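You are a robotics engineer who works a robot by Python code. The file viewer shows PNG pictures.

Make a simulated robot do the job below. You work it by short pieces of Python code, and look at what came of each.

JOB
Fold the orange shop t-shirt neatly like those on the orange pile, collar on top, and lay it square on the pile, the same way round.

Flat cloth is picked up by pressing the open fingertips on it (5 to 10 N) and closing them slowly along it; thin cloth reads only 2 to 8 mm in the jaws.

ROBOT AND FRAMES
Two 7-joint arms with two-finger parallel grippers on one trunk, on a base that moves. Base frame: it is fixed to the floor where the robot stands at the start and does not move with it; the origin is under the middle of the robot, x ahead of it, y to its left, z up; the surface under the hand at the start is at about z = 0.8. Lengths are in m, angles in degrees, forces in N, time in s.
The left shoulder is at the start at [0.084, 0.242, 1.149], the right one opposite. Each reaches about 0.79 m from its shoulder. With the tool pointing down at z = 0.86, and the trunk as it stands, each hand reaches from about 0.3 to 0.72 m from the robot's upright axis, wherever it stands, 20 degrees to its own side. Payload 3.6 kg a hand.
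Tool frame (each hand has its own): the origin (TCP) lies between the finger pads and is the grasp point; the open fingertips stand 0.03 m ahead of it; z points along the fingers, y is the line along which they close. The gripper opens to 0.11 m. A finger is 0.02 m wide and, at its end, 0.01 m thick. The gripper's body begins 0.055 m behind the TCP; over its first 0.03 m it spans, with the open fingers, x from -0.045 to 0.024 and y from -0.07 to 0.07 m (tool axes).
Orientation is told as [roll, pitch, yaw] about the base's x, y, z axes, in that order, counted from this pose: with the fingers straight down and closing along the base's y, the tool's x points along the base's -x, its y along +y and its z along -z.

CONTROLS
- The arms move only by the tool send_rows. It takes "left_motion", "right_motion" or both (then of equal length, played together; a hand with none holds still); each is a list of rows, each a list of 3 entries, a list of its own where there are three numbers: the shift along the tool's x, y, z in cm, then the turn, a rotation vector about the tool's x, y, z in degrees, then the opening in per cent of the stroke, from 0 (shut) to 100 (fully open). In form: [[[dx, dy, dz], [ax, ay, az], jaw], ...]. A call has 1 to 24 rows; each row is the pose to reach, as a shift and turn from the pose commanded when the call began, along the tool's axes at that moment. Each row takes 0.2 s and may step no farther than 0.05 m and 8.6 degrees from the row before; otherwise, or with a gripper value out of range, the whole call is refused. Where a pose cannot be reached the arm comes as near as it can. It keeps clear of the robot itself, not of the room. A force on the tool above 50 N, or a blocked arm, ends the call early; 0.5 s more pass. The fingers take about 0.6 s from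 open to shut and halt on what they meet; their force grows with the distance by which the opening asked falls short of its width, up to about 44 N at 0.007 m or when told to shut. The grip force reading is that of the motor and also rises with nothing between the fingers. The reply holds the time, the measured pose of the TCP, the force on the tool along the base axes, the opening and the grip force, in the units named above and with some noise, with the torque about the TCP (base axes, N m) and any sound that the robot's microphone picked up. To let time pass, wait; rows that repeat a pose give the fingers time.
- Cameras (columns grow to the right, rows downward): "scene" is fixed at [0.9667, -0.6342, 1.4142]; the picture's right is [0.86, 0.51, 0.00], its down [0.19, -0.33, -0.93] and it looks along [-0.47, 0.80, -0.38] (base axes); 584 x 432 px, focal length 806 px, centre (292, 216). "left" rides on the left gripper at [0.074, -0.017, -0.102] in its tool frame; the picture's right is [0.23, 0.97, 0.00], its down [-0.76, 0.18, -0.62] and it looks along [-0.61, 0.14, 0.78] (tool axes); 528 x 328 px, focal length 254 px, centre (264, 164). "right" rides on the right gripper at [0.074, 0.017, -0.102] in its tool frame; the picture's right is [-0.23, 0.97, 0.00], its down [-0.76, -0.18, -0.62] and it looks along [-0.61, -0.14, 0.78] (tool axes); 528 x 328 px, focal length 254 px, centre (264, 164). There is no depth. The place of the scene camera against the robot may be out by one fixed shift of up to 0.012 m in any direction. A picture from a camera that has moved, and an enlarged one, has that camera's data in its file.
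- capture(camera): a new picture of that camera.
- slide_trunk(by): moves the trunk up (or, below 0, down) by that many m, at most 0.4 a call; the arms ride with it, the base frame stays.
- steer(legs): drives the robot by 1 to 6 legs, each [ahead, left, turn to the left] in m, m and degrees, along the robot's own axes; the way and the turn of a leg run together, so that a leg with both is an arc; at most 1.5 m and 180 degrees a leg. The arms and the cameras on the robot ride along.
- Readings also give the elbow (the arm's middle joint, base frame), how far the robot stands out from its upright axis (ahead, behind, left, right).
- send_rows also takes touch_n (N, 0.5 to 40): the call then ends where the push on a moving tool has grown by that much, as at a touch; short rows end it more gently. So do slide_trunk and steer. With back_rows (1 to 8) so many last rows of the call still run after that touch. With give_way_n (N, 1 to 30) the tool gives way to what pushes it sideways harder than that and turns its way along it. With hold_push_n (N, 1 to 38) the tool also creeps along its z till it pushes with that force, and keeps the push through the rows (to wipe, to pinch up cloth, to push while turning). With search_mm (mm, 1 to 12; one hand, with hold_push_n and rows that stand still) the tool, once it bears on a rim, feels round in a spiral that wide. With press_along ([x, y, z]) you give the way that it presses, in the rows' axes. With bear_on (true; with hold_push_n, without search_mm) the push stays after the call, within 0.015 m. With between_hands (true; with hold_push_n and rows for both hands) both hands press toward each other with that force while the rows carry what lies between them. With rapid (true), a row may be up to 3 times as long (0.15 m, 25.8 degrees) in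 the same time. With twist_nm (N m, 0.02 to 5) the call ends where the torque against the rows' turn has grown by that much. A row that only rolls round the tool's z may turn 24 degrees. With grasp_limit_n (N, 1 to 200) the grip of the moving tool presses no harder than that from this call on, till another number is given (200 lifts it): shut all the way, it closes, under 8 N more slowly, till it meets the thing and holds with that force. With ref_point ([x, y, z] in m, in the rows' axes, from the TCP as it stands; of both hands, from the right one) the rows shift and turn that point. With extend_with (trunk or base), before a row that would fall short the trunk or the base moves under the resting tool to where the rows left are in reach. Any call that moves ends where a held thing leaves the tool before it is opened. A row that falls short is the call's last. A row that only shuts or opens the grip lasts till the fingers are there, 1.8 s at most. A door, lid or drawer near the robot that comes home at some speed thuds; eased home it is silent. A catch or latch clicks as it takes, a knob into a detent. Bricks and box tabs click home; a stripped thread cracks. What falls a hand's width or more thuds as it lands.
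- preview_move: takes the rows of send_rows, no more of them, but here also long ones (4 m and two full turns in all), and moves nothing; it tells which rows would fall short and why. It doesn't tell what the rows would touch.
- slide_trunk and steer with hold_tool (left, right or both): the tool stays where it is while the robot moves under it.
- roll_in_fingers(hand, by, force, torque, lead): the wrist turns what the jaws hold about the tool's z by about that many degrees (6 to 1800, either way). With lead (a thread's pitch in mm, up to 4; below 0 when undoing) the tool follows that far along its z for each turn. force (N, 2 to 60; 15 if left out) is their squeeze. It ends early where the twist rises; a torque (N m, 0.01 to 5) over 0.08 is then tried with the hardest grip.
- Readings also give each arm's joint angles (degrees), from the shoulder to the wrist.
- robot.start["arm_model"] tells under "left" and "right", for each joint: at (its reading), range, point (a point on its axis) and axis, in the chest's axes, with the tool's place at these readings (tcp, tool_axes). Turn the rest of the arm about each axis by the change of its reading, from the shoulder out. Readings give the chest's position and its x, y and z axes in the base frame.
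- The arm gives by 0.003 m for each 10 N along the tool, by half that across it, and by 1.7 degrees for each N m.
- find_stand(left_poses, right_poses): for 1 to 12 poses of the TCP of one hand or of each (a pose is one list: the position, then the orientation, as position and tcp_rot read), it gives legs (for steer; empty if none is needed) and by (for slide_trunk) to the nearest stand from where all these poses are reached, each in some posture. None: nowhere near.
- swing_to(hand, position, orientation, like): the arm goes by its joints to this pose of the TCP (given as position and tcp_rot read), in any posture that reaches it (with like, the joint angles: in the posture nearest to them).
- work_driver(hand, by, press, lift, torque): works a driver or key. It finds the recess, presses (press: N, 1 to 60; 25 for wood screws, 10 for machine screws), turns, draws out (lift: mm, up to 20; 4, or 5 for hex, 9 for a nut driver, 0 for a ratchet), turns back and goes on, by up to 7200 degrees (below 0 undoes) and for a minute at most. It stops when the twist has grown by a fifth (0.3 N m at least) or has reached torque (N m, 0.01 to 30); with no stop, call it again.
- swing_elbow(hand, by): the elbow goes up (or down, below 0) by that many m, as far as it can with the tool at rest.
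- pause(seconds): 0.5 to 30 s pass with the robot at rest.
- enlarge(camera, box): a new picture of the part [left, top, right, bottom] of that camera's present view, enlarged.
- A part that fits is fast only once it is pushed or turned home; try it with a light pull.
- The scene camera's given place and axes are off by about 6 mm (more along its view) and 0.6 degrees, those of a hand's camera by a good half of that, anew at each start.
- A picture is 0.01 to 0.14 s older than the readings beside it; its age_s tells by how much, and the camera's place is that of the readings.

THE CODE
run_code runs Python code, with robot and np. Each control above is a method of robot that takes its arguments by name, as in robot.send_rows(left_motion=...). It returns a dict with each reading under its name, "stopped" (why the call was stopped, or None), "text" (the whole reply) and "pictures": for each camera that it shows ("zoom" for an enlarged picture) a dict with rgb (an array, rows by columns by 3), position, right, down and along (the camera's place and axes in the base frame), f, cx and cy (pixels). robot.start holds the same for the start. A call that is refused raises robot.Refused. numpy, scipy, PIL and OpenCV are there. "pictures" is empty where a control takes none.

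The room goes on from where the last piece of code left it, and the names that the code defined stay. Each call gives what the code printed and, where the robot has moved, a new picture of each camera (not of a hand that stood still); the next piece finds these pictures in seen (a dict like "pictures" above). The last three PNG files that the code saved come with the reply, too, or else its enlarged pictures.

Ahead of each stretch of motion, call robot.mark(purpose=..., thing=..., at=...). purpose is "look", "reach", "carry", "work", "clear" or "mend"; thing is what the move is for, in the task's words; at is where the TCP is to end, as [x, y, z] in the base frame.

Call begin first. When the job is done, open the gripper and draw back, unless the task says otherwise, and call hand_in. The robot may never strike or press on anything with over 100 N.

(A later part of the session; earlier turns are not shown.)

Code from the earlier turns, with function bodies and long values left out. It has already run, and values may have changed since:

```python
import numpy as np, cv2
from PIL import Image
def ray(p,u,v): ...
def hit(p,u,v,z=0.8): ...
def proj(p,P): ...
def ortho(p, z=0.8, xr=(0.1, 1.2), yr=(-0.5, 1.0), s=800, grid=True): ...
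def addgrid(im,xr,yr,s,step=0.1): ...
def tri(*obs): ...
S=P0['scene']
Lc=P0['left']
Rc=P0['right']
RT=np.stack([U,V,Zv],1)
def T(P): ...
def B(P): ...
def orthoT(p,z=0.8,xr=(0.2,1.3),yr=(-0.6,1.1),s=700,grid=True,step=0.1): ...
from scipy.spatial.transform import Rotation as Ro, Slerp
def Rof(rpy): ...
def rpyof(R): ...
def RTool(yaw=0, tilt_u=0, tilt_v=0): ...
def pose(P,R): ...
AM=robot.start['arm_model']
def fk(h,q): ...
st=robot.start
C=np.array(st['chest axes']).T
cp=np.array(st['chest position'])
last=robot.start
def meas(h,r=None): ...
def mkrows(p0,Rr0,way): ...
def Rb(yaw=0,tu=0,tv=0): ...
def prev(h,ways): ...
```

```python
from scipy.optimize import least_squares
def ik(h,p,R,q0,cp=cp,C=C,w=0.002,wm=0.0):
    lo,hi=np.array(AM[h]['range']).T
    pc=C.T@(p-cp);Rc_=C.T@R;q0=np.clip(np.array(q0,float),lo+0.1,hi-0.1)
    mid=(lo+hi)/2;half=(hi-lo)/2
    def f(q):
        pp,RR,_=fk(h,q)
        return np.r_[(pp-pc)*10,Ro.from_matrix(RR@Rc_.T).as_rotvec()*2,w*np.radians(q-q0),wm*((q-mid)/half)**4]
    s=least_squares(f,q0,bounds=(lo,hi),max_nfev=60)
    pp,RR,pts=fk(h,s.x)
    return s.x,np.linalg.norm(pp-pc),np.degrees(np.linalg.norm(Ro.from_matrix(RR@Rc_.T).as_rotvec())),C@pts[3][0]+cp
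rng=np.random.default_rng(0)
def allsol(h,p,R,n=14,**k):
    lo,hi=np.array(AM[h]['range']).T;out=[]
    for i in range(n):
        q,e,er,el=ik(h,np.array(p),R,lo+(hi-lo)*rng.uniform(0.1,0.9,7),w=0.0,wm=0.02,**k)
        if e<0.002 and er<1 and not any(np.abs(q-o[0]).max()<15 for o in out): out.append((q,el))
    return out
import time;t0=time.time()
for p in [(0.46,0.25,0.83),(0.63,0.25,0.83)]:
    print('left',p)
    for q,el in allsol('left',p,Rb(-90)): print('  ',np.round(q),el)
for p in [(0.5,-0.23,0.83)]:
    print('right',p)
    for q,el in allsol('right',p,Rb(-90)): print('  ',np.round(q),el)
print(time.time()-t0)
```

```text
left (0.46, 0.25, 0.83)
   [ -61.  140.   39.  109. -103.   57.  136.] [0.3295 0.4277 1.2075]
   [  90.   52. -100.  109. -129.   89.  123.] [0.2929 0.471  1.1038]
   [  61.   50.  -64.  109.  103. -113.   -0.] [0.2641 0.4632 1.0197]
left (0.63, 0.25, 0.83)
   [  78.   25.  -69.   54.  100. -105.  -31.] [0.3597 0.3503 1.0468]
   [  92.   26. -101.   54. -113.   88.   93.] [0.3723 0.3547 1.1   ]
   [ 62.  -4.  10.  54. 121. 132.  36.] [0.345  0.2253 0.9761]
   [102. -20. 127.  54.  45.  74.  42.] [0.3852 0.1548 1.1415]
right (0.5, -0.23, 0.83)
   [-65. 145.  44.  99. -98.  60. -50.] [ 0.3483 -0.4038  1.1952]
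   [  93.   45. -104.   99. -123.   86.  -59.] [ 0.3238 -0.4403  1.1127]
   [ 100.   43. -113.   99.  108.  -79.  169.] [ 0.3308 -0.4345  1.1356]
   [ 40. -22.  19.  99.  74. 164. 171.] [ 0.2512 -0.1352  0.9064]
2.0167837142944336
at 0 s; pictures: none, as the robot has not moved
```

```python
from scipy.interpolate import PchipInterpolator
def show(r,hands=('left','right')):
    print('t',r.get('clock'),'stopped',r.get('stopped'))
    for h in hands:
        if h+'_position' in r:
            R=Rof(r[h+'_tcp_rot'])
            print(h,'T',T(r[h+'_position']),'rotT',np.round(rpyof(RT.T@R),1),'F',np.round(T(r[h+'_force']),1),'w',r[h+'_grip_width'],'gf',r[h+'_gripper_force'],'q',np.round(r[h+'_joint angles']))
    for k in r:
        if 'sound' in k or 'short' in k: print(k,r[k])
def upd(r):
    global last
    last=r; return r
JAW={'left':100.,'right':100.}
def path(h,vias,n,ease=True,ts=None):
    """vias: list of (P in table frame, R in base frame, jaw); smooth path of n rows from the present pose"""
    p0,Rr=meas(h)
    Ps=np.array([p0]+[B(v[0]) for v in vias]);Rs=[Rr]+[v[1] for v in vias];Js=np.array([JAW[h]]+[v[2] for v in vias],float)
    if ts is None:
        d=[max(np.linalg.norm(Ps[i+1]-Ps[i])/0.05,np.degrees(Ro.from_matrix(Rs[i].T@Rs[i+1]).magnitude())/8.6,1e-3) for i in range(len(vias))]
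        ts=np.r_[0,np.cumsum(d)]/np.sum(d)
    else: ts=np.r_[0,ts]
    s=np.arange(1,n+1)/n
    if ease: s=0.6*s+0.4*(0.5-0.5*np.cos(np.pi*s))
    s=np.clip(s,0,1)
    if len(vias)>1: Pp=PchipInterpolator(ts,Ps)(s)
    else: Pp=Ps[0]+s[:,None]*(Ps[1]-Ps[0])
    Rp=Slerp(ts,Ro.from_matrix(np.array(Rs)))(np.clip(s,0,ts[-1])).as_matrix()
    return [(Pp[i],Rp[i],np.interp(s[i],ts,Js)) for i in range(n)]
def rowsof(h,way):
    p0,Rr=meas(h); return mkrows(p0,Rr,way)
def send(left=None,right=None,check=True,dry=False,**k):
    a={}
    if left is not None: a['left_motion']=rowsof('left',left)
    if right is not None: a['right_motion']=rowsof('right',right)
    if check or dry:
        t=robot.preview_move(**a)['text']
        if dry: print(t); return
        if 'every row is in reach' not in t or 'fall short' in t: raise RuntimeError(t)
    r=upd(robot.send_rows(**a,**k))
    if left is not None: JAW['left']=left[-1][2]
    if right is not None: JAW['right']=right[-1][2]
    show(r,[h for h,w in (('left',left),('right',right)) if w is not None]); return r
def baseT(r=None):
    x,y,hd=(r or last)['robot x, y, heading']; return np.r_[T([x,y,0])[:2],hd-22.2]
def leg_to(u,v,hd=0):
    x,y,h0=last['robot x, y, heading']; d=B([u,v,0])[:2]-np.array([x,y]); dh=hd+22.2-h0
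    a=np.radians(h0+dh/2); k=np.sinc(np.radians(dh)/2/np.pi)
    return [float((np.cos(a)*d[0]+np.sin(a)*d[1])/k),float((-np.sin(a)*d[0]+np.cos(a)*d[1])/k),float(dh)]
def mark(p,t,at): robot.mark(purpose=p,thing=t,at=[float(x) for x in B(at)])
mark('reach','orange t-shirt, near sleeve and hem corner',[0.40,0.225,0.83])
r=upd(robot.steer(legs=[leg_to(-0.06,-0.05)])); show(r); print(baseT())
PS=r['pictures']
pl=pose([0.40,0.225,0.97],RTool(-90))
r=upd(robot.swing_to(hand='left',position=pl[:3],orientation=pl[3:],like=[80,55,-80,110,105,-105,0])); show(r); print(r['text'])
```

```text
t 1.9 stopped None
left T [0.2344 0.3447 1.137 ] rotT [-0.3  0.4 -0.1] F [-0.2  0.2  0.1] w 0.1099 gf 0.0 q [ 36. 136. -14. 128. 163. -95.  46.]
right T [ 0.3526 -0.0655  1.1369] rotT [ 0.3  0.3 -0.5] F [ 0.1 -0.3  0.2] w 0.1099 gf 0.0 q [ 133.   16.  -95.   99.  -92.  108. -133.]
[-0.0589 -0.0518 -0.1   ]
t 5.3 stopped None
left T [0.3999 0.2249 0.9709] rotT [ -0.1   0.  -90. ] F [-0.2  0.1  0.1] w 0.1099 gf 0.1 q [  93.   59.  -79.  115.  129. -118.    5.]
right T [ 0.3532 -0.0654  1.1366] rotT [ 0.3  0.4 -0.5] F [ 0.  -0.2  0.1] w 0.1099 gf 0.1 q [ 133.   16.  -95.   99.  -92.  108. -133.]
clock: 5.3
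left_position: [0.2853, 0.3593, 0.9709]
left_tcp_rot: [-0.1, 0.0, -67.8]
left_force: [-0.2, 0.0, 0.1]
left_torque: [0.0, -0.03, 0.0]
left_grip_width: 0.1099
left_gripper_force: 0.1
left_joint angles: [93.1, 58.9, -79.0, 114.6, 128.6, -118.3, 5.3]
left_elbow: [0.0289, 0.4909, 1.132]
right_position: [0.3517, 0.0729, 1.1366]
right_tcp_rot: [0.3, 0.4, 21.7]
right_force: [0.1, -0.2, 0.1]
right_torque: [0.03, 0.01, 0.01]
right_grip_width: 0.1099
right_gripper_force: 0.1
right_joint angles: [133.3, 15.5, -95.3, 98.8, -92.3, 108.2, -132.7]
right_elbow: [0.396, -0.2139, 1.3149]
trunk travel left (down, up): [-0.266, 0.497]
robot x, y, heading: [-0.035, -0.0702, 22.1]
stands out: [0.53, 0.31, 0.56, 0.35]
chest position: [0.0255, -0.043, 1.1533]
chest axes: [[0.9117, 0.3694, -0.1798], [-0.3755, 0.9268, -0.0001], [0.1666, 0.0676, 0.9837]]
at 5 s; pictures: scene, right, left
```

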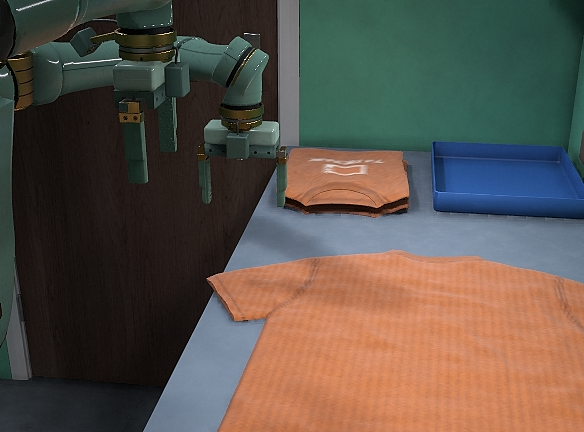

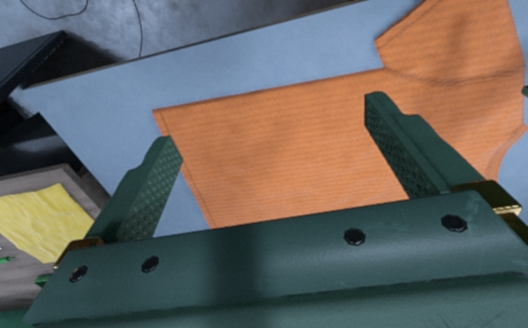

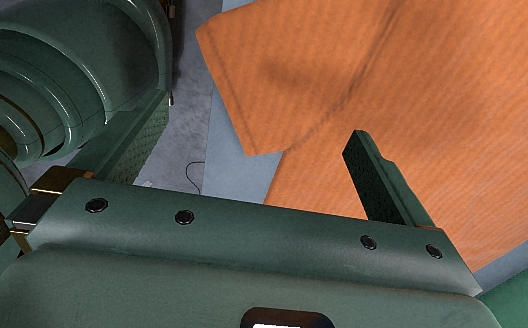

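```python
P1=dict(seen)
Image.fromarray(orthoT(P1['left'],xr=(0.25,0.85),yr=(-0.4,0.45),s=1200,step=0.05)).save('a.png')
Image.fromarray(orthoT(P1['right'],xr=(0.25,0.85),yr=(-0.55,0.45),s=1100,step=0.05)).save('b.png')
Image.fromarray(P1['left']['rgb']).resize((1056,656),Image.LANCZOS).save('c.png')
print('sleeve corner',T(tri((Lc,164.5,37),(P1['left'],246,156))[0]),tri((Lc,164.5,37),(P1['left'],246,156))[1])
print('armpit',T(tri((Lc,185,65),(P1['left'],285,150))[0]))
print('hem',T(tri((Rc,227,105),(P1['right'],152,110))[0]))
for u,v in [(172,80),(165,100),(174,100),(168,20),(178,10)]:
    print(u,v,[T(hit(P1['left'],u,v,z)) for z in (0.05,0.3,0.6)])
```

```text
sleeve corner [0.4055 0.1003 0.8078] [0.0015, 0.0015]
armpit [0.4553 0.1116 0.793 ]
hem [ 0.4371 -0.2967  0.8089]
172 80 [array([ 0.1001, -0.1543,  0.05  ]), array([ 0.1692, -0.0436,  0.3   ]), array([0.252 , 0.0893, 0.6   ])]
165 100 [array([ 0.0715, -0.2502,  0.05  ]), array([ 0.1476, -0.116 ,  0.3   ]), array([0.2388, 0.045 , 0.6   ])]
174 100 [array([ 0.1091, -0.2413,  0.05  ]), array([ 0.176 , -0.1093,  0.3   ]), array([0.2562, 0.0491, 0.6   ])]
168 20 [array([0.0847, 0.0632, 0.05  ]), array([0.1575, 0.1208, 0.3   ]), array([0.2449, 0.1899, 0.6   ])]
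178 10 [array([0.1186, 0.1025, 0.05  ]), array([0.1831, 0.1505, 0.3   ]), array([0.2606, 0.2081, 0.6   ])]
at 5 s; pictures: a.png, b.png, c.png
```

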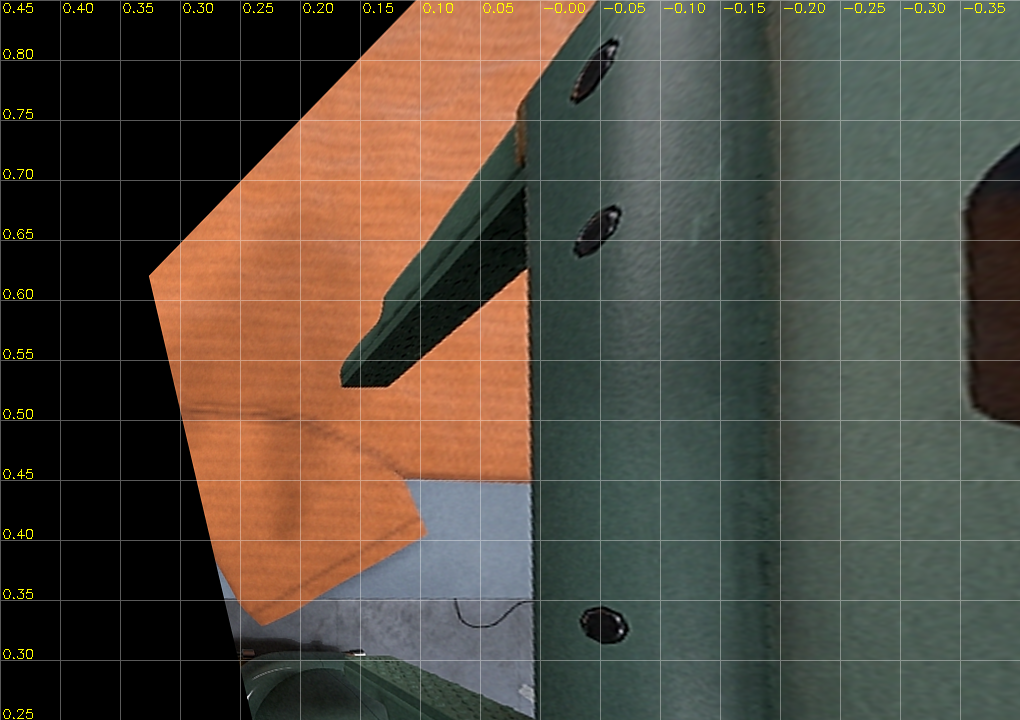

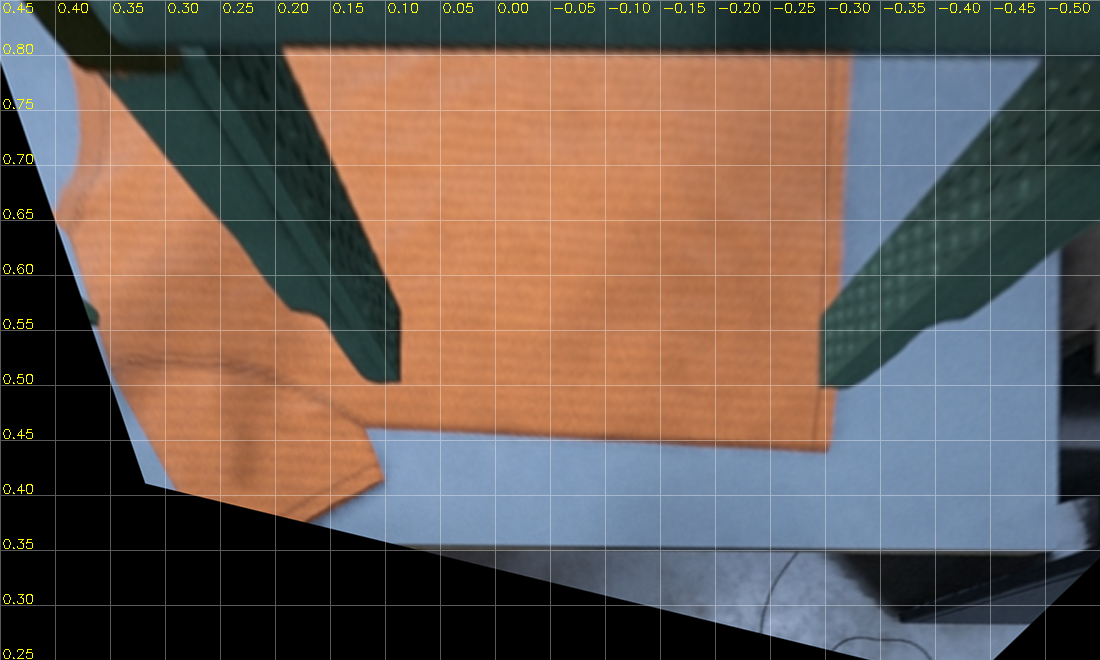

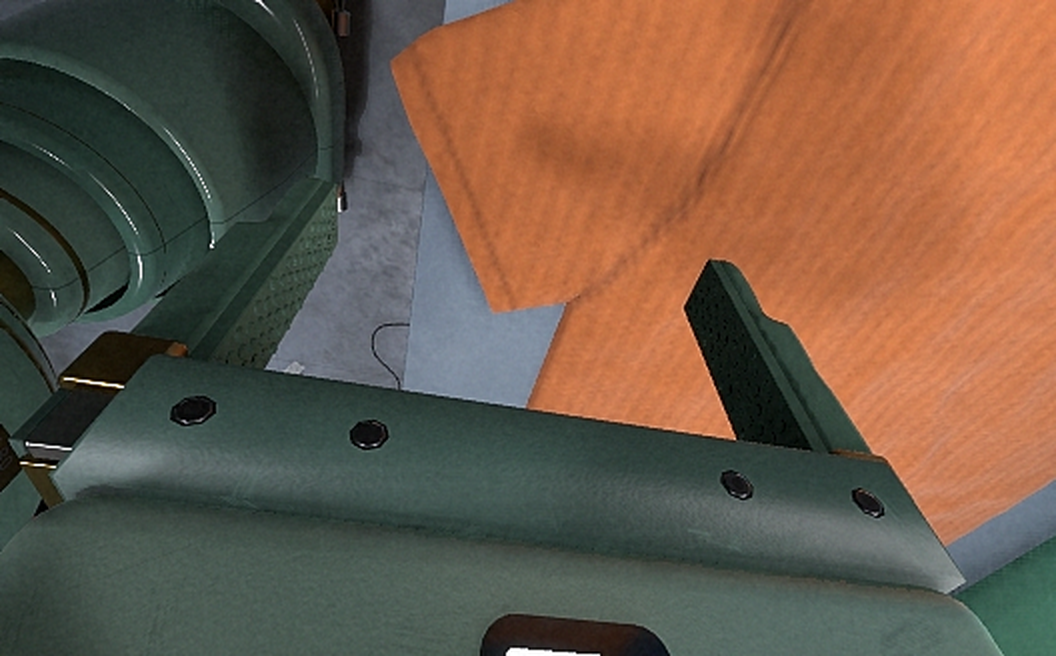

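```python
Rm90=RTool(-90)
wl=path('left',[([0.40,0.215,0.85],Rm90,55)],15)
wr=path('right',[([0.465,-0.255,0.95],RTool(-70),60),([0.474,-0.275,0.85],Rm90,45)],15)
r=send(wl,wr)
```

```text
t 9.6 stopped None
left T [0.4002 0.2151 0.8498] rotT [  0.   -0.2 -90.1] F [-0.2  0.2  0. ] w 0.0609 gf 0.0 q [  76.   56.  -80.  111.  106. -103.   -3.]
right T [ 0.4736 -0.2756  0.8511] rotT [  0.1  -0.1 -90. ] F [ 0.2 -0.4  0.1] w 0.05 gf 0.1 q [ 100.   40. -109.   92. -115.   84.  -62.]
at 10 s; pictures: scene, right, left
```

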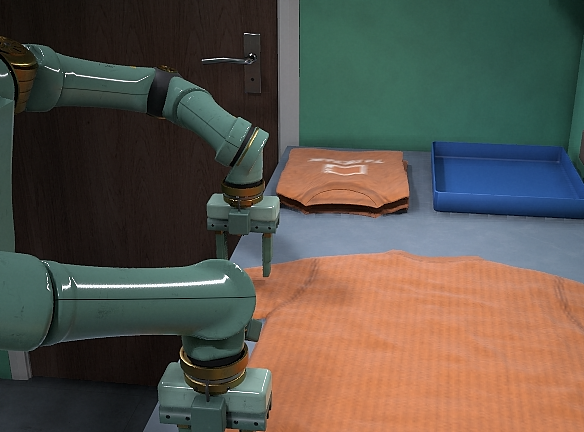

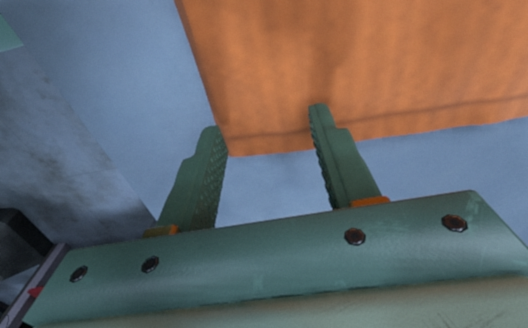

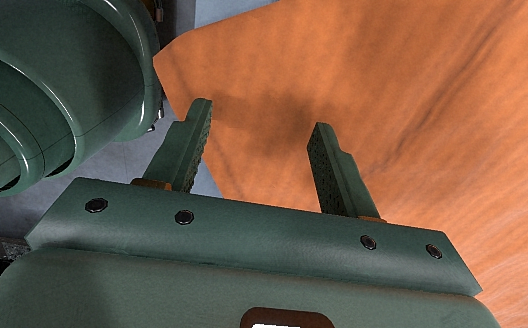

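```python
P2=dict(seen)
X,e=tri((Rc,227,105),(P1['right'],152,110),(P2['right'],229,156));print(T(X),e)
for z in (0.795,0.8,0.805): print(z,T(hit(P2['right'],229,156,z)),T(hit(P2['right'],175,0,z)),T(hit(P2['right'],527,117,z)), T(hit(P2['right'],20,20,z)))
X,e=tri((P1['left'],195,31),(P2['left'],152,59));print('tip',T(X),e)
Image.fromarray(orthoT(P2['right'],xr=(0.35,0.65),yr=(-0.4,-0.15),s=2500,step=0.05)).save('a.png')
Image.fromarray(orthoT(P2['left'],xr=(0.3,0.6),yr=(0.1,0.35),s=2500,step=0.05)).save('b.png')
```

```text
[ 0.4395 -0.301   0.8036] [0.0024, 0.0016, 0.0032]
0.795 [ 0.4371 -0.3107  0.795 ] [ 0.4413 -0.2066  0.795 ] [ 0.6489 -0.3255  0.795 ] [ 0.3546 -0.1959  0.795 ]
0.8 [ 0.4387 -0.3072  0.8   ] [ 0.4428 -0.2064  0.8   ] [ 0.6439 -0.3216  0.8   ] [ 0.3589 -0.1961  0.8   ]
0.805 [ 0.4404 -0.3038  0.805 ] [ 0.4444 -0.2063  0.805 ] [ 0.6389 -0.3177  0.805 ] [ 0.3632 -0.1962  0.805 ]
tip [0.3285 0.2311 0.7972] [0.0006, 0.0006]
at 10 s; pictures: a.png, b.png
```

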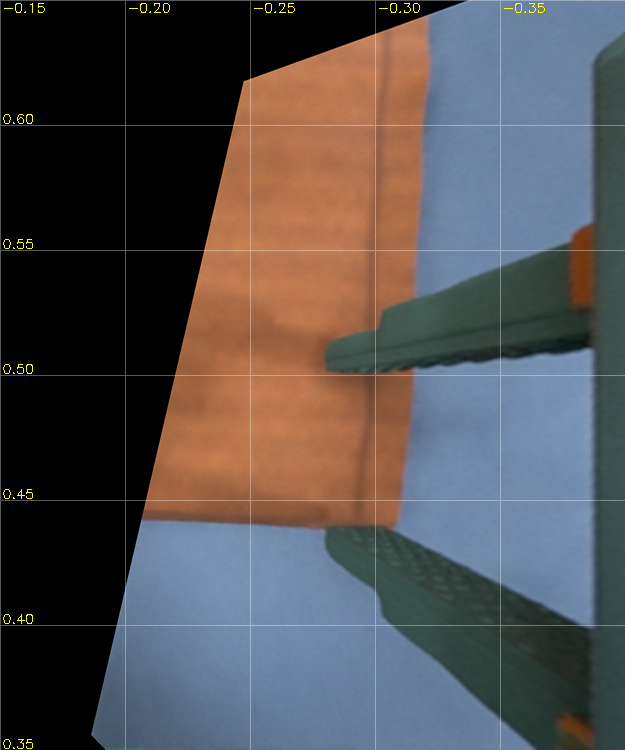

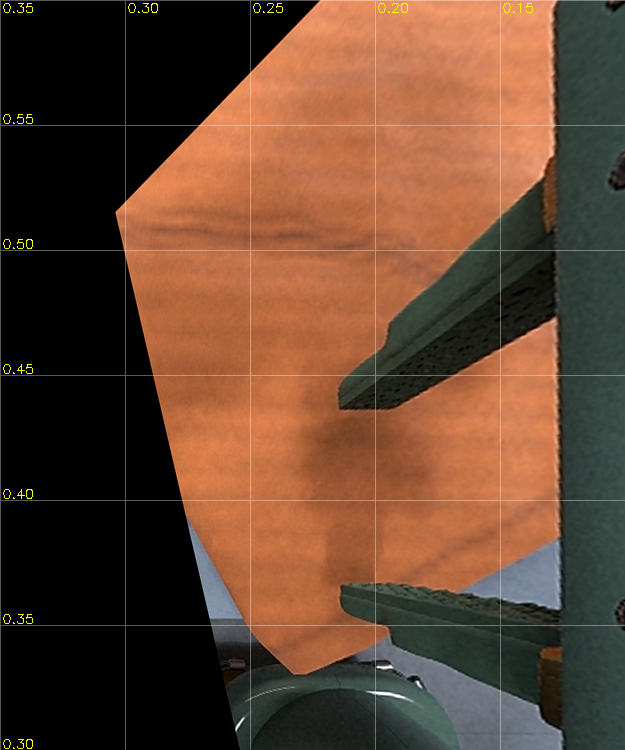

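```python
def press(hands,F=7,down=0.8,n=7):
    a={h+'_motion':[[[0,0,down],[0,0,0],JAW[h]]]*n for h in hands}
    r=upd(robot.send_rows(**a,hold_push_n=F)); show(r,hands); return r
def pinch(hands,F=7,n=10,shift=None):
    a={}
    for h in hands:
        sh=np.zeros(3) if shift is None or h not in shift else meas(h)[1].T@B(shift[h])*100
        a[h+'_motion']=[[[float(x) for x in sh*min(1,(i+1)/n)],[0,0,0],float(JAW[h]*max(0,1-(i+1)/n))] for i in range(n+2)]
    r=upd(robot.send_rows(**a,hold_push_n=F))
    for h in hands: JAW[h]=0.
    show(r,hands); return r
r=press(['left','right'],down=1.0)
print(r['text'][:400])
```

```text
t 11.6 stopped None
left T [0.4    0.2152 0.8289] rotT [  0.   -0.2 -90.1] F [-0.4  0.9  8.4] w 0.0602 gf 0.0 q [  73.   55.  -80.  109.  102. -100.   -5.]
right T [ 0.4736 -0.2753  0.8334] rotT [  0.3  -0.1 -90. ] F [-2.  -1.4  7.3] w 0.05 gf 0.1 q [  98.   39. -110.   90. -116.   81.  -61.]
clock: 11.6
left_position: [0.289, 0.3504, 0.8289]
left_tcp_rot: [0.0, -0.2, -67.9]
left_force: [-0.7, 0.7, 8.4]
left_mean force: [-0.69, 0.4, 4.17]
left_torque: [-0.05, 0.03, -0.01]
left_grip_width: 0.0602
left_gripper_force: 0.0
left_joint angles: [72.9, 54.8, -79.7, 109.0, 102.3, -100.3, -5.3]
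left_elbow: [0.032, 0.4781, 1.061]
right_position: [0.5425, -0.0759, 0.8334]
right_tcp_rot: [0.3, -0.1
at 12 s; pictures: scene, right, left
```

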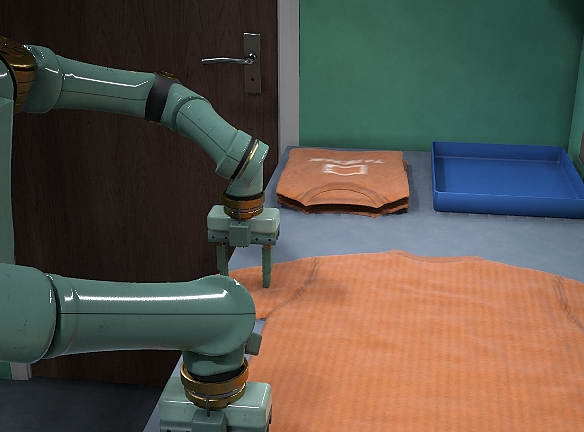

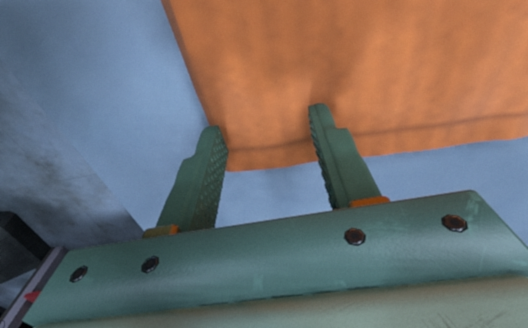

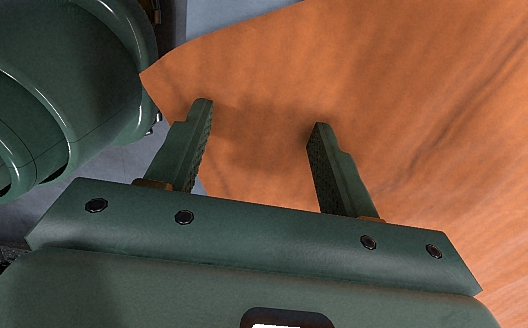

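```python
r=pinch(['left','right'])
for k in ('left','right'): Image.fromarray(r['pictures'][k]['rgb']).resize((1056,656),Image.LANCZOS).save(k+'.png')
```

```text
t 19.2 stopped None
left T [0.3996 0.2147 0.8289] rotT [  0.4   0.  -90.1] F [0.9 0.5 7.8] w 0.0024 gf 44.0 q [  73.   55.  -80.  110.  102. -100.   -5.]
right T [ 0.4746 -0.2747  0.8335] rotT [  0.4  -0.1 -90. ] F [ 2.1 -0.7  6.9] w 0.0053 gf 8.9 q [  98.   39. -109.   90. -116.   81.  -62.]
Traceback (most recent call last):
  File "code16", line 3, in <module>
    for k in ('left','right'): Image.fromarray(r['pictures'][k]['rgb']).resize((1056,656),Image.LANCZOS).save(k+'.png')
                                               ~~~~~~~~~~~~~^^^
KeyError: 'left'
at 19 s; pictures: scene, right, left
```

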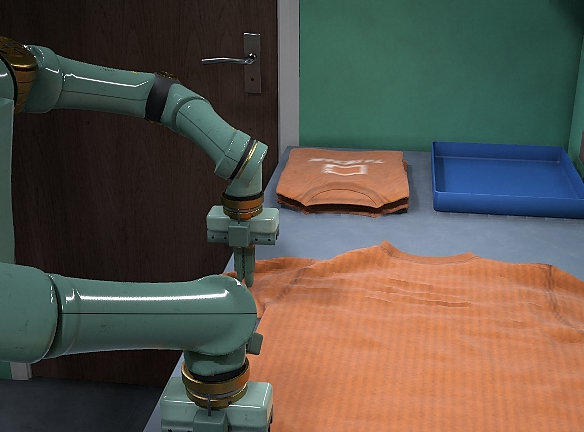

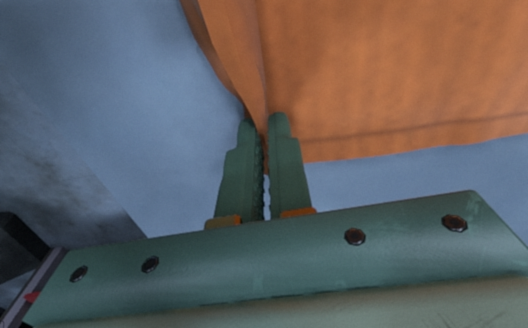

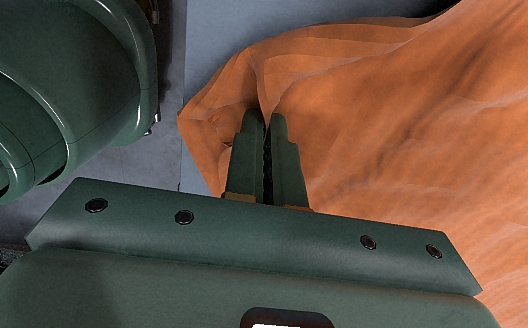

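```python
print(last['text'])
def cap(c):
    r=robot.capture(camera=c); return r['pictures'][c]
def zoom(c,box): return robot.enlarge(camera=c,box=box)['pictures']['zoom']
r=robot.capture(camera='right'); print(r['text'])
zoom('right',[160,40,380,200]);zoom('left',[150,10,390,200]);zoom('scene',[200,210,584,400])
```

```text
clock: 19.2
left_position: [0.2888, 0.3498, 0.8289]
left_tcp_rot: [0.4, 0.0, -67.9]
left_force: [0.6, 0.8, 7.8]
left_mean force: [0.08, 0.5, 6.97]
left_torque: [0.03, 0.01, 0.02]
left_grip_width: 0.0024
left_gripper_force: 44.0
left_joint angles: [72.8, 54.9, -79.7, 109.5, 101.8, -100.3, -4.8]
left_elbow: [0.032, 0.4781, 1.061]
right_position: [0.5432, -0.075, 0.8335]
right_tcp_rot: [0.4, -0.1, -67.8]
right_force: [2.2, 0.1, 6.9]
right_mean force: [2.02, 0.2, 7.0]
right_torque: [0.12, -0.07, 0.01]
right_grip_width: 0.0053
right_gripper_force: 8.9
right_joint angles: [97.7, 39.0, -109.4, 90.1, -115.8, 81.4, -61.5]
right_elbow: [0.4401, -0.3253, 1.128]
left joints allow a turn about the tool's z of: [170.0, -180.0]
right joints allow a turn about the tool's z of: [260.0, -110.0]
trunk travel left (down, up): [-0.266, 0.497]
robot x, y, heading: [-0.035, -0.0702, 22.1]
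stands out: [0.59, 0.31, 0.55, 0.49]
chest position: [0.025, -0.0434, 1.1531]
chest axes: [[0.9118, 0.3695, -0.1792], [-0.3755, 0.9268, 0.0], [0.1661, 0.0672, 0.9838]]
taken
at 19 s; pictures: 041_zoom.png, 042_zoom.png, 043_zoom.png
```

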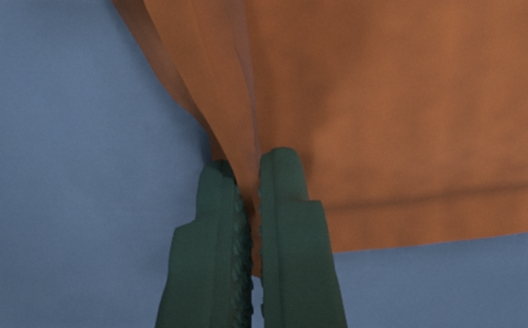

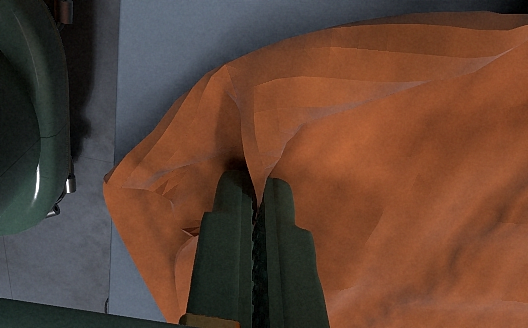

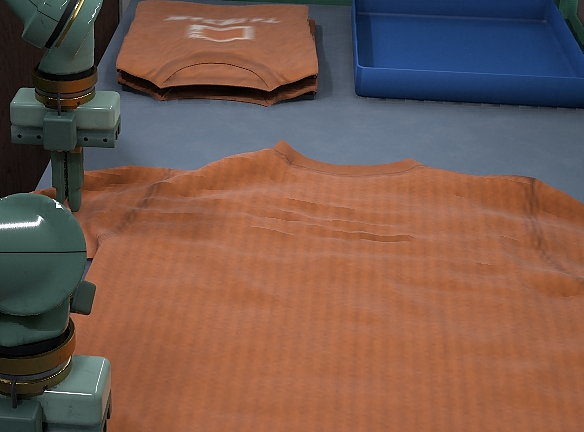

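```python
mark('work','orange t-shirt: draw it nearer and fold the near side over',[0.545,0.213,0.85])
wl=path('left',[([0.385,0.215,0.853],Rm90,0),([0.265,0.213,0.872],Rm90,0)],12)
wr=path('right',[([0.462,-0.275,0.853],Rm90,0),([0.350,-0.275,0.86],Rm90,0)],12)
r=send(wl,wr)
```

```text
t 22.2 stopped None
left T [0.2655 0.2132 0.8702] rotT [ -0.3   0.1 -89.9] F [ 0.6 -0.4 -0.4] w 0.0024 gf 44.3 q [  73.   70.  -82.  141.  103. -104.   14.]
right T [ 0.3493 -0.2754  0.8571] rotT [ -0.5   0.2 -90. ] F [ 0.4  0.2 -0.4] w 0.0042 gf 4.4 q [ 101.   53. -112.  122. -126.   86.  -44.]
at 22 s; pictures: scene, right, left
```

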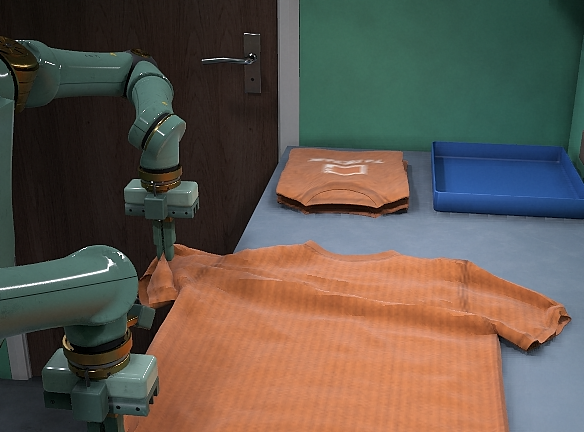

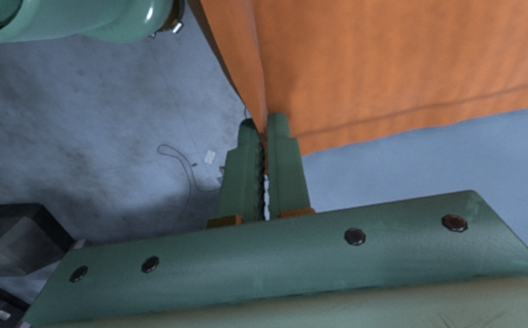

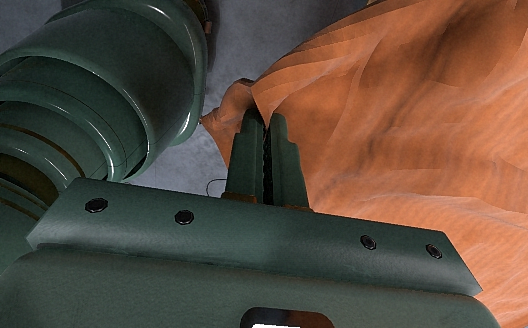

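```python
P3=dict(seen)
Image.fromarray(orthoT(P3['scene'],xr=(0.2,1.0),yr=(-0.3,0.6),s=1100,step=0.05)).save('a.png')
z=zoom('scene',[120,200,584,432]);Image.fromarray(z['rgb']).resize((1168,int(1168*z['rgb'].shape[0]/z['rgb'].shape[1])),Image.LANCZOS).save('b.png')
```

```text
at 22 s; pictures: a.png, b.png
```

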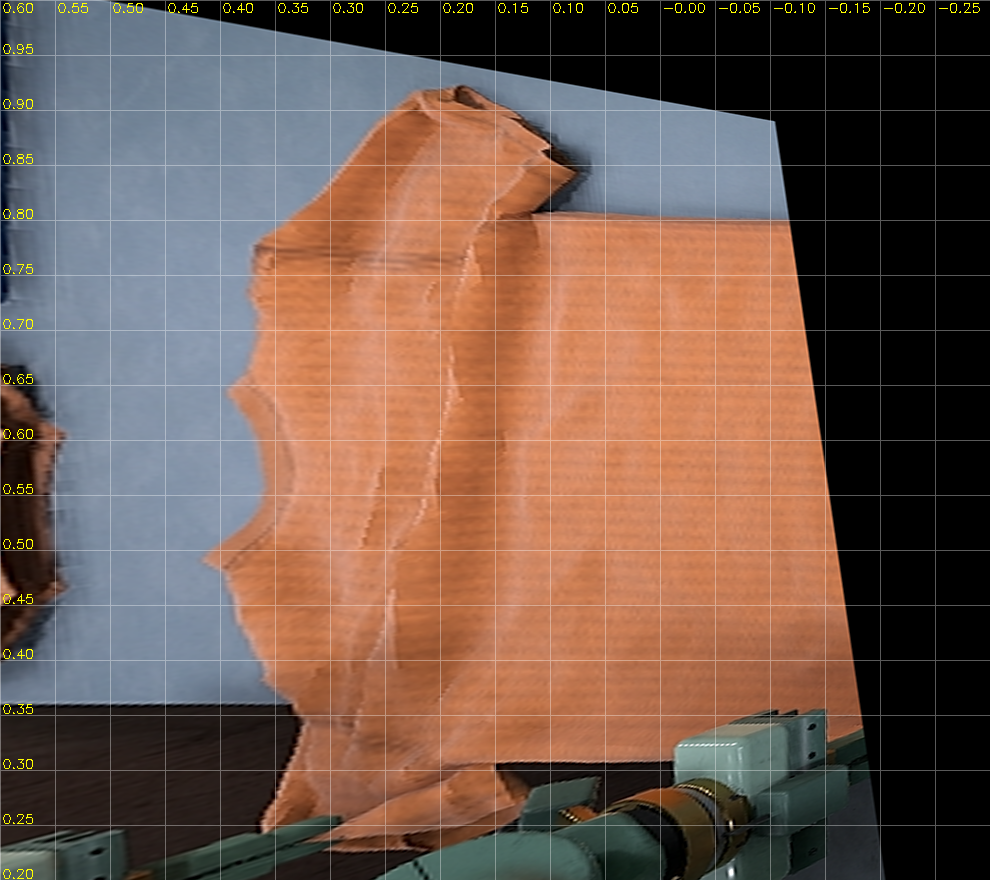

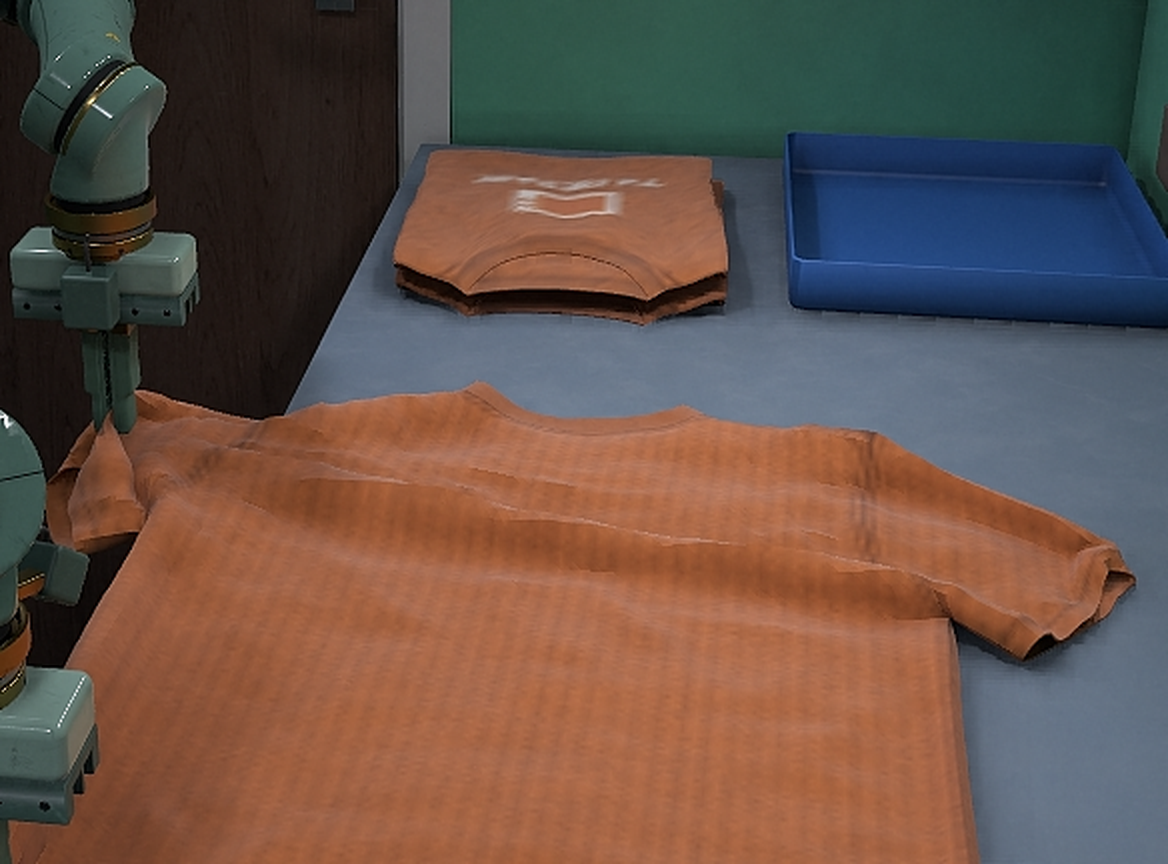

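```python
ts=[0.25,0.5,0.75,1.0]
wl=path('left',[([0.325,0.212,0.937],Rm90,0),([0.42,0.210,0.968],Rm90,0),([0.515,0.208,0.932],Rm90,0),([0.568,0.207,0.858],Rm90,0)],18,ts=ts)
wr=path('right',[([0.367,-0.276,0.876],RTool(-90,-3),0),([0.405,-0.277,0.888],RTool(-90,-10),0),([0.442,-0.279,0.874],RTool(-90,-18),0),([0.461,-0.280,0.850],RTool(-90,-22),0)],18,ts=ts)
r=send(wl,wr)
```

```text
t 26.4 stopped None
left T [0.5682 0.2064 0.8568] rotT [  0.    0.2 -90. ] F [-0.6 -0.3  0.3] w 0.0024 gf 44.2 q [  81.   29.  -72.   60.  105. -108.  -27.]
right T [ 0.4607 -0.2801  0.8504] rotT [-21.8  -0.3 -89.9] F [0.6 0.2 0.1] w 0.0042 gf 4.9 q [  99.   31. -113.   72. -102.  102.  -85.]
at 27 s; pictures: scene, right, left
```

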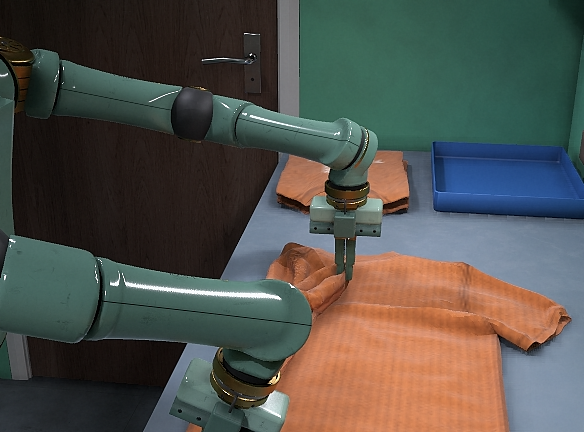

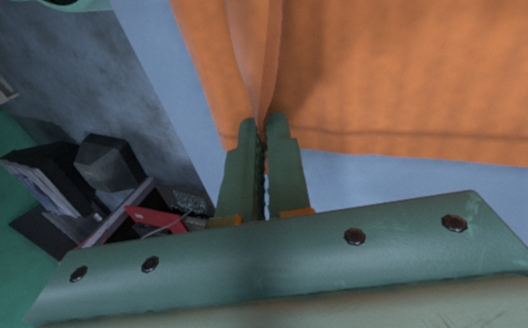

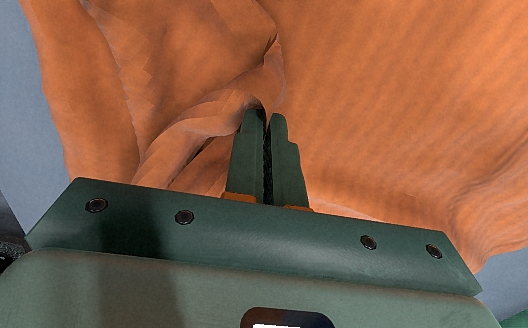

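```python
P4=dict(seen)
def big(p,name,w=1168):
    im=p['rgb'] if isinstance(p,dict) else p
    Image.fromarray(im).resize((w,int(w*im.shape[0]/im.shape[1])),Image.LANCZOS).save(name)
a=orthoT(P4['left'],z=0.805,xr=(0.3,0.8),yr=(0.0,0.4),s=1500,step=0.05);b=orthoT(P4['right'],z=0.805,xr=(0.3,0.8),yr=(-0.4,0.0),s=1500,step=0.05)
Image.fromarray(np.hstack([a,b])).save('a.png')
big(zoom('scene',[220,215,420,365]),'b.png')
big(zoom('left',[0,0,330,205]),'c.png')
```

```text
at 27 s; pictures: a.png, b.png, c.png
```

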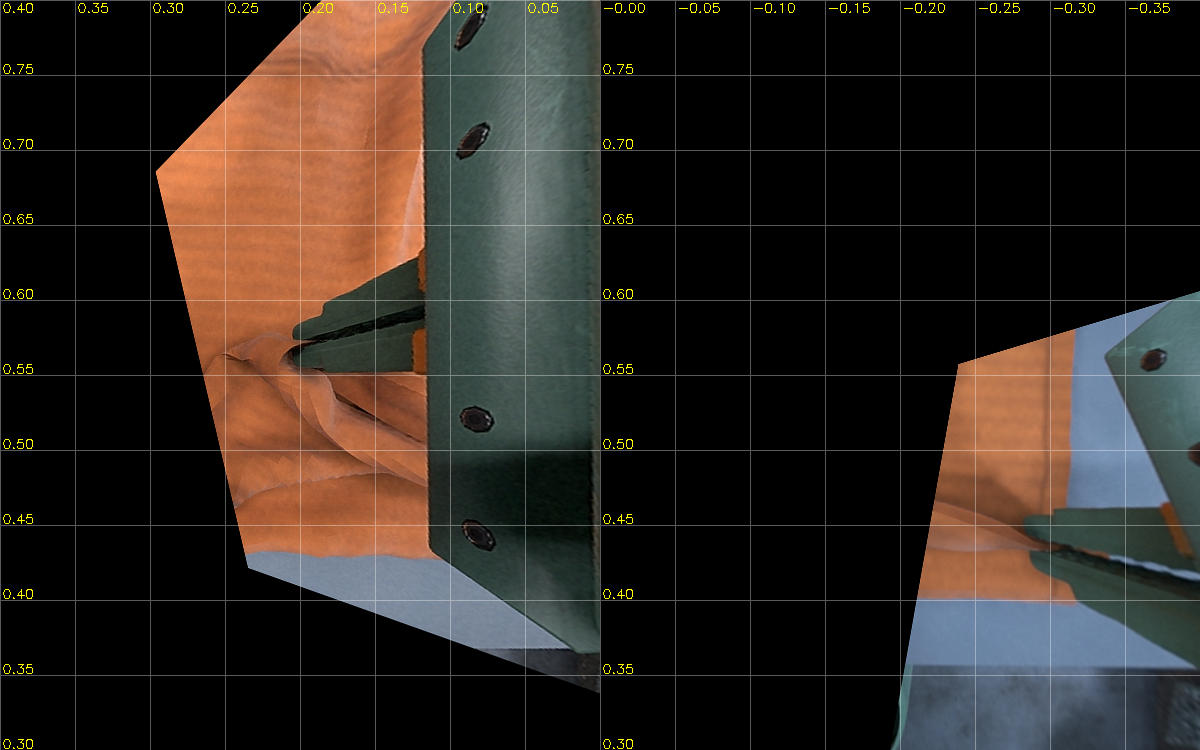

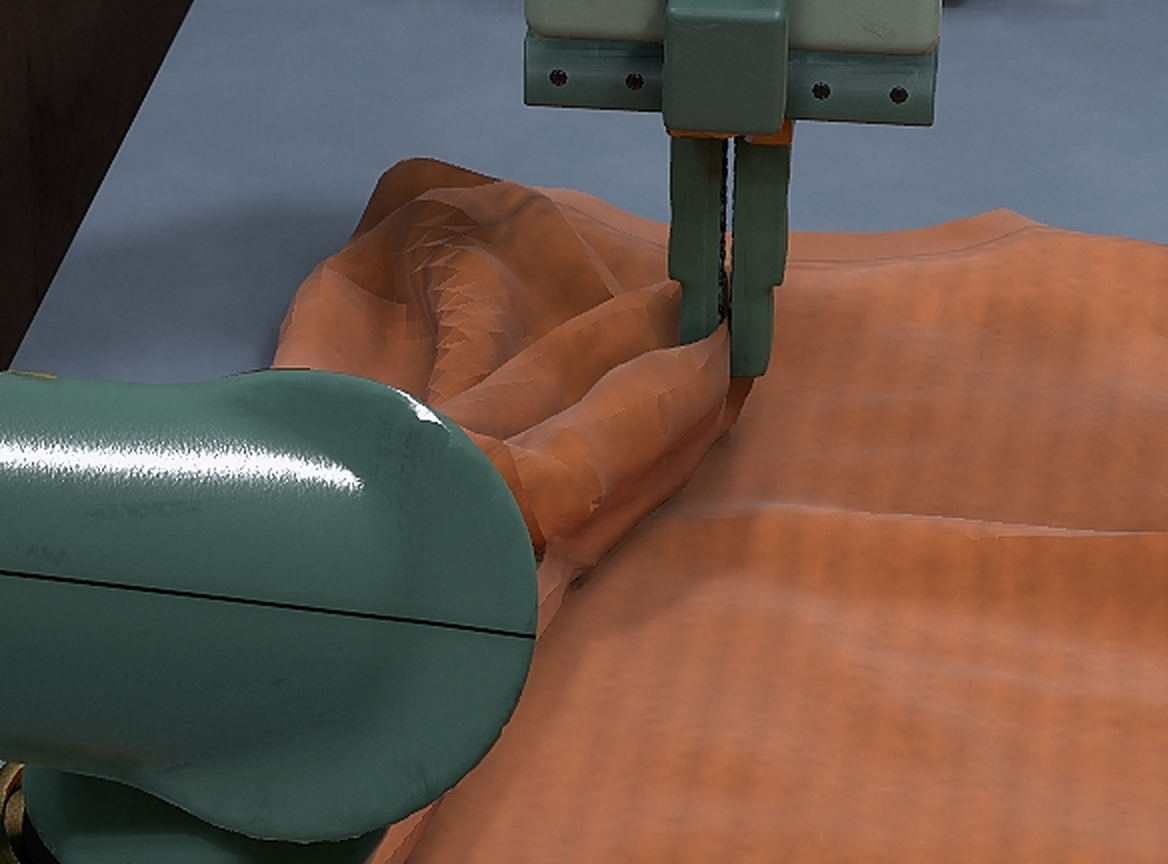

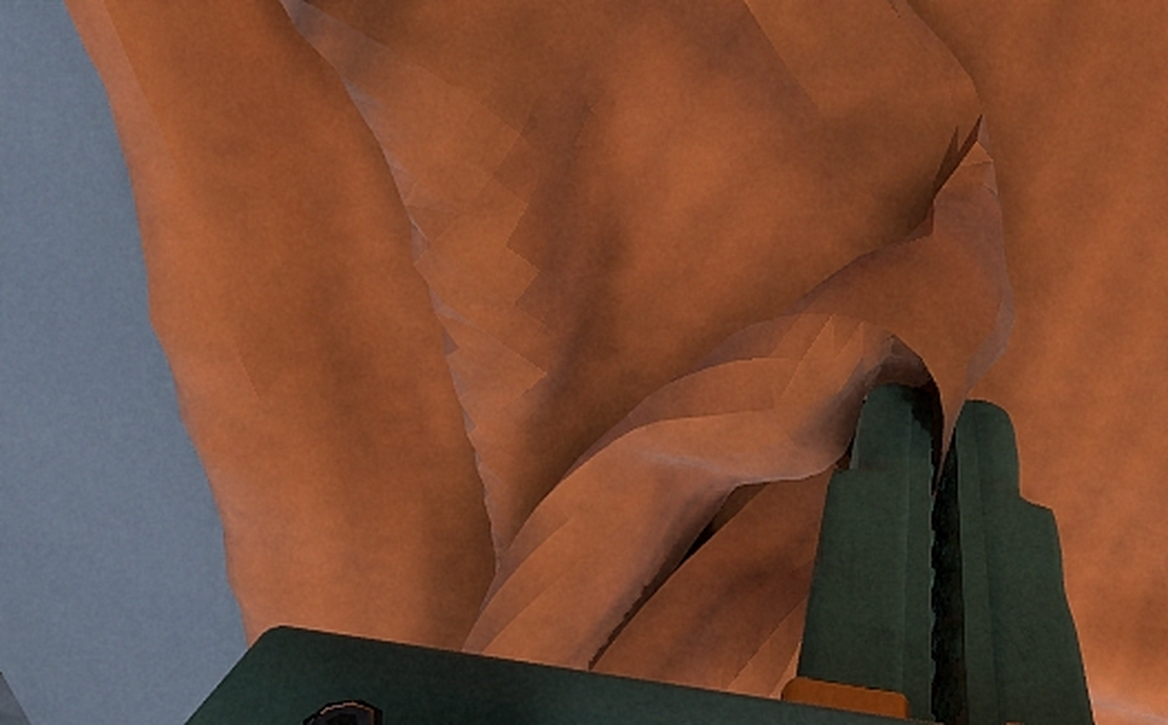

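```python
mark('clear','orange t-shirt, near side',[0.60,0.207,0.86])
wl=path('left',[([0.596,0.207,0.856],Rm90,50)],6,ease=False)
wr=path('right',[([0.482,-0.280,0.850],RTool(-90,-8),45)],6,ease=False)
r=send(wl,wr)
big(zoom('scene',[220,215,420,365]),'b.png')
```

```text
t 28.4 stopped None
left T [0.5958 0.207  0.8568] rotT [ -0.1  -0.3 -90. ] F [-0.2  0.1 -0.1] w 0.0553 gf 0.0 q [  83.   22.  -70.   44.  103. -106.  -36.]
right T [ 0.4824 -0.2809  0.8504] rotT [ -8.2   0.4 -90. ] F [0.  0.1 0.4] w 0.0493 gf 0.1 q [  99.   36. -110.   81. -108.   90.  -74.]
at 29 s; pictures: scene, right, left, b.png
```

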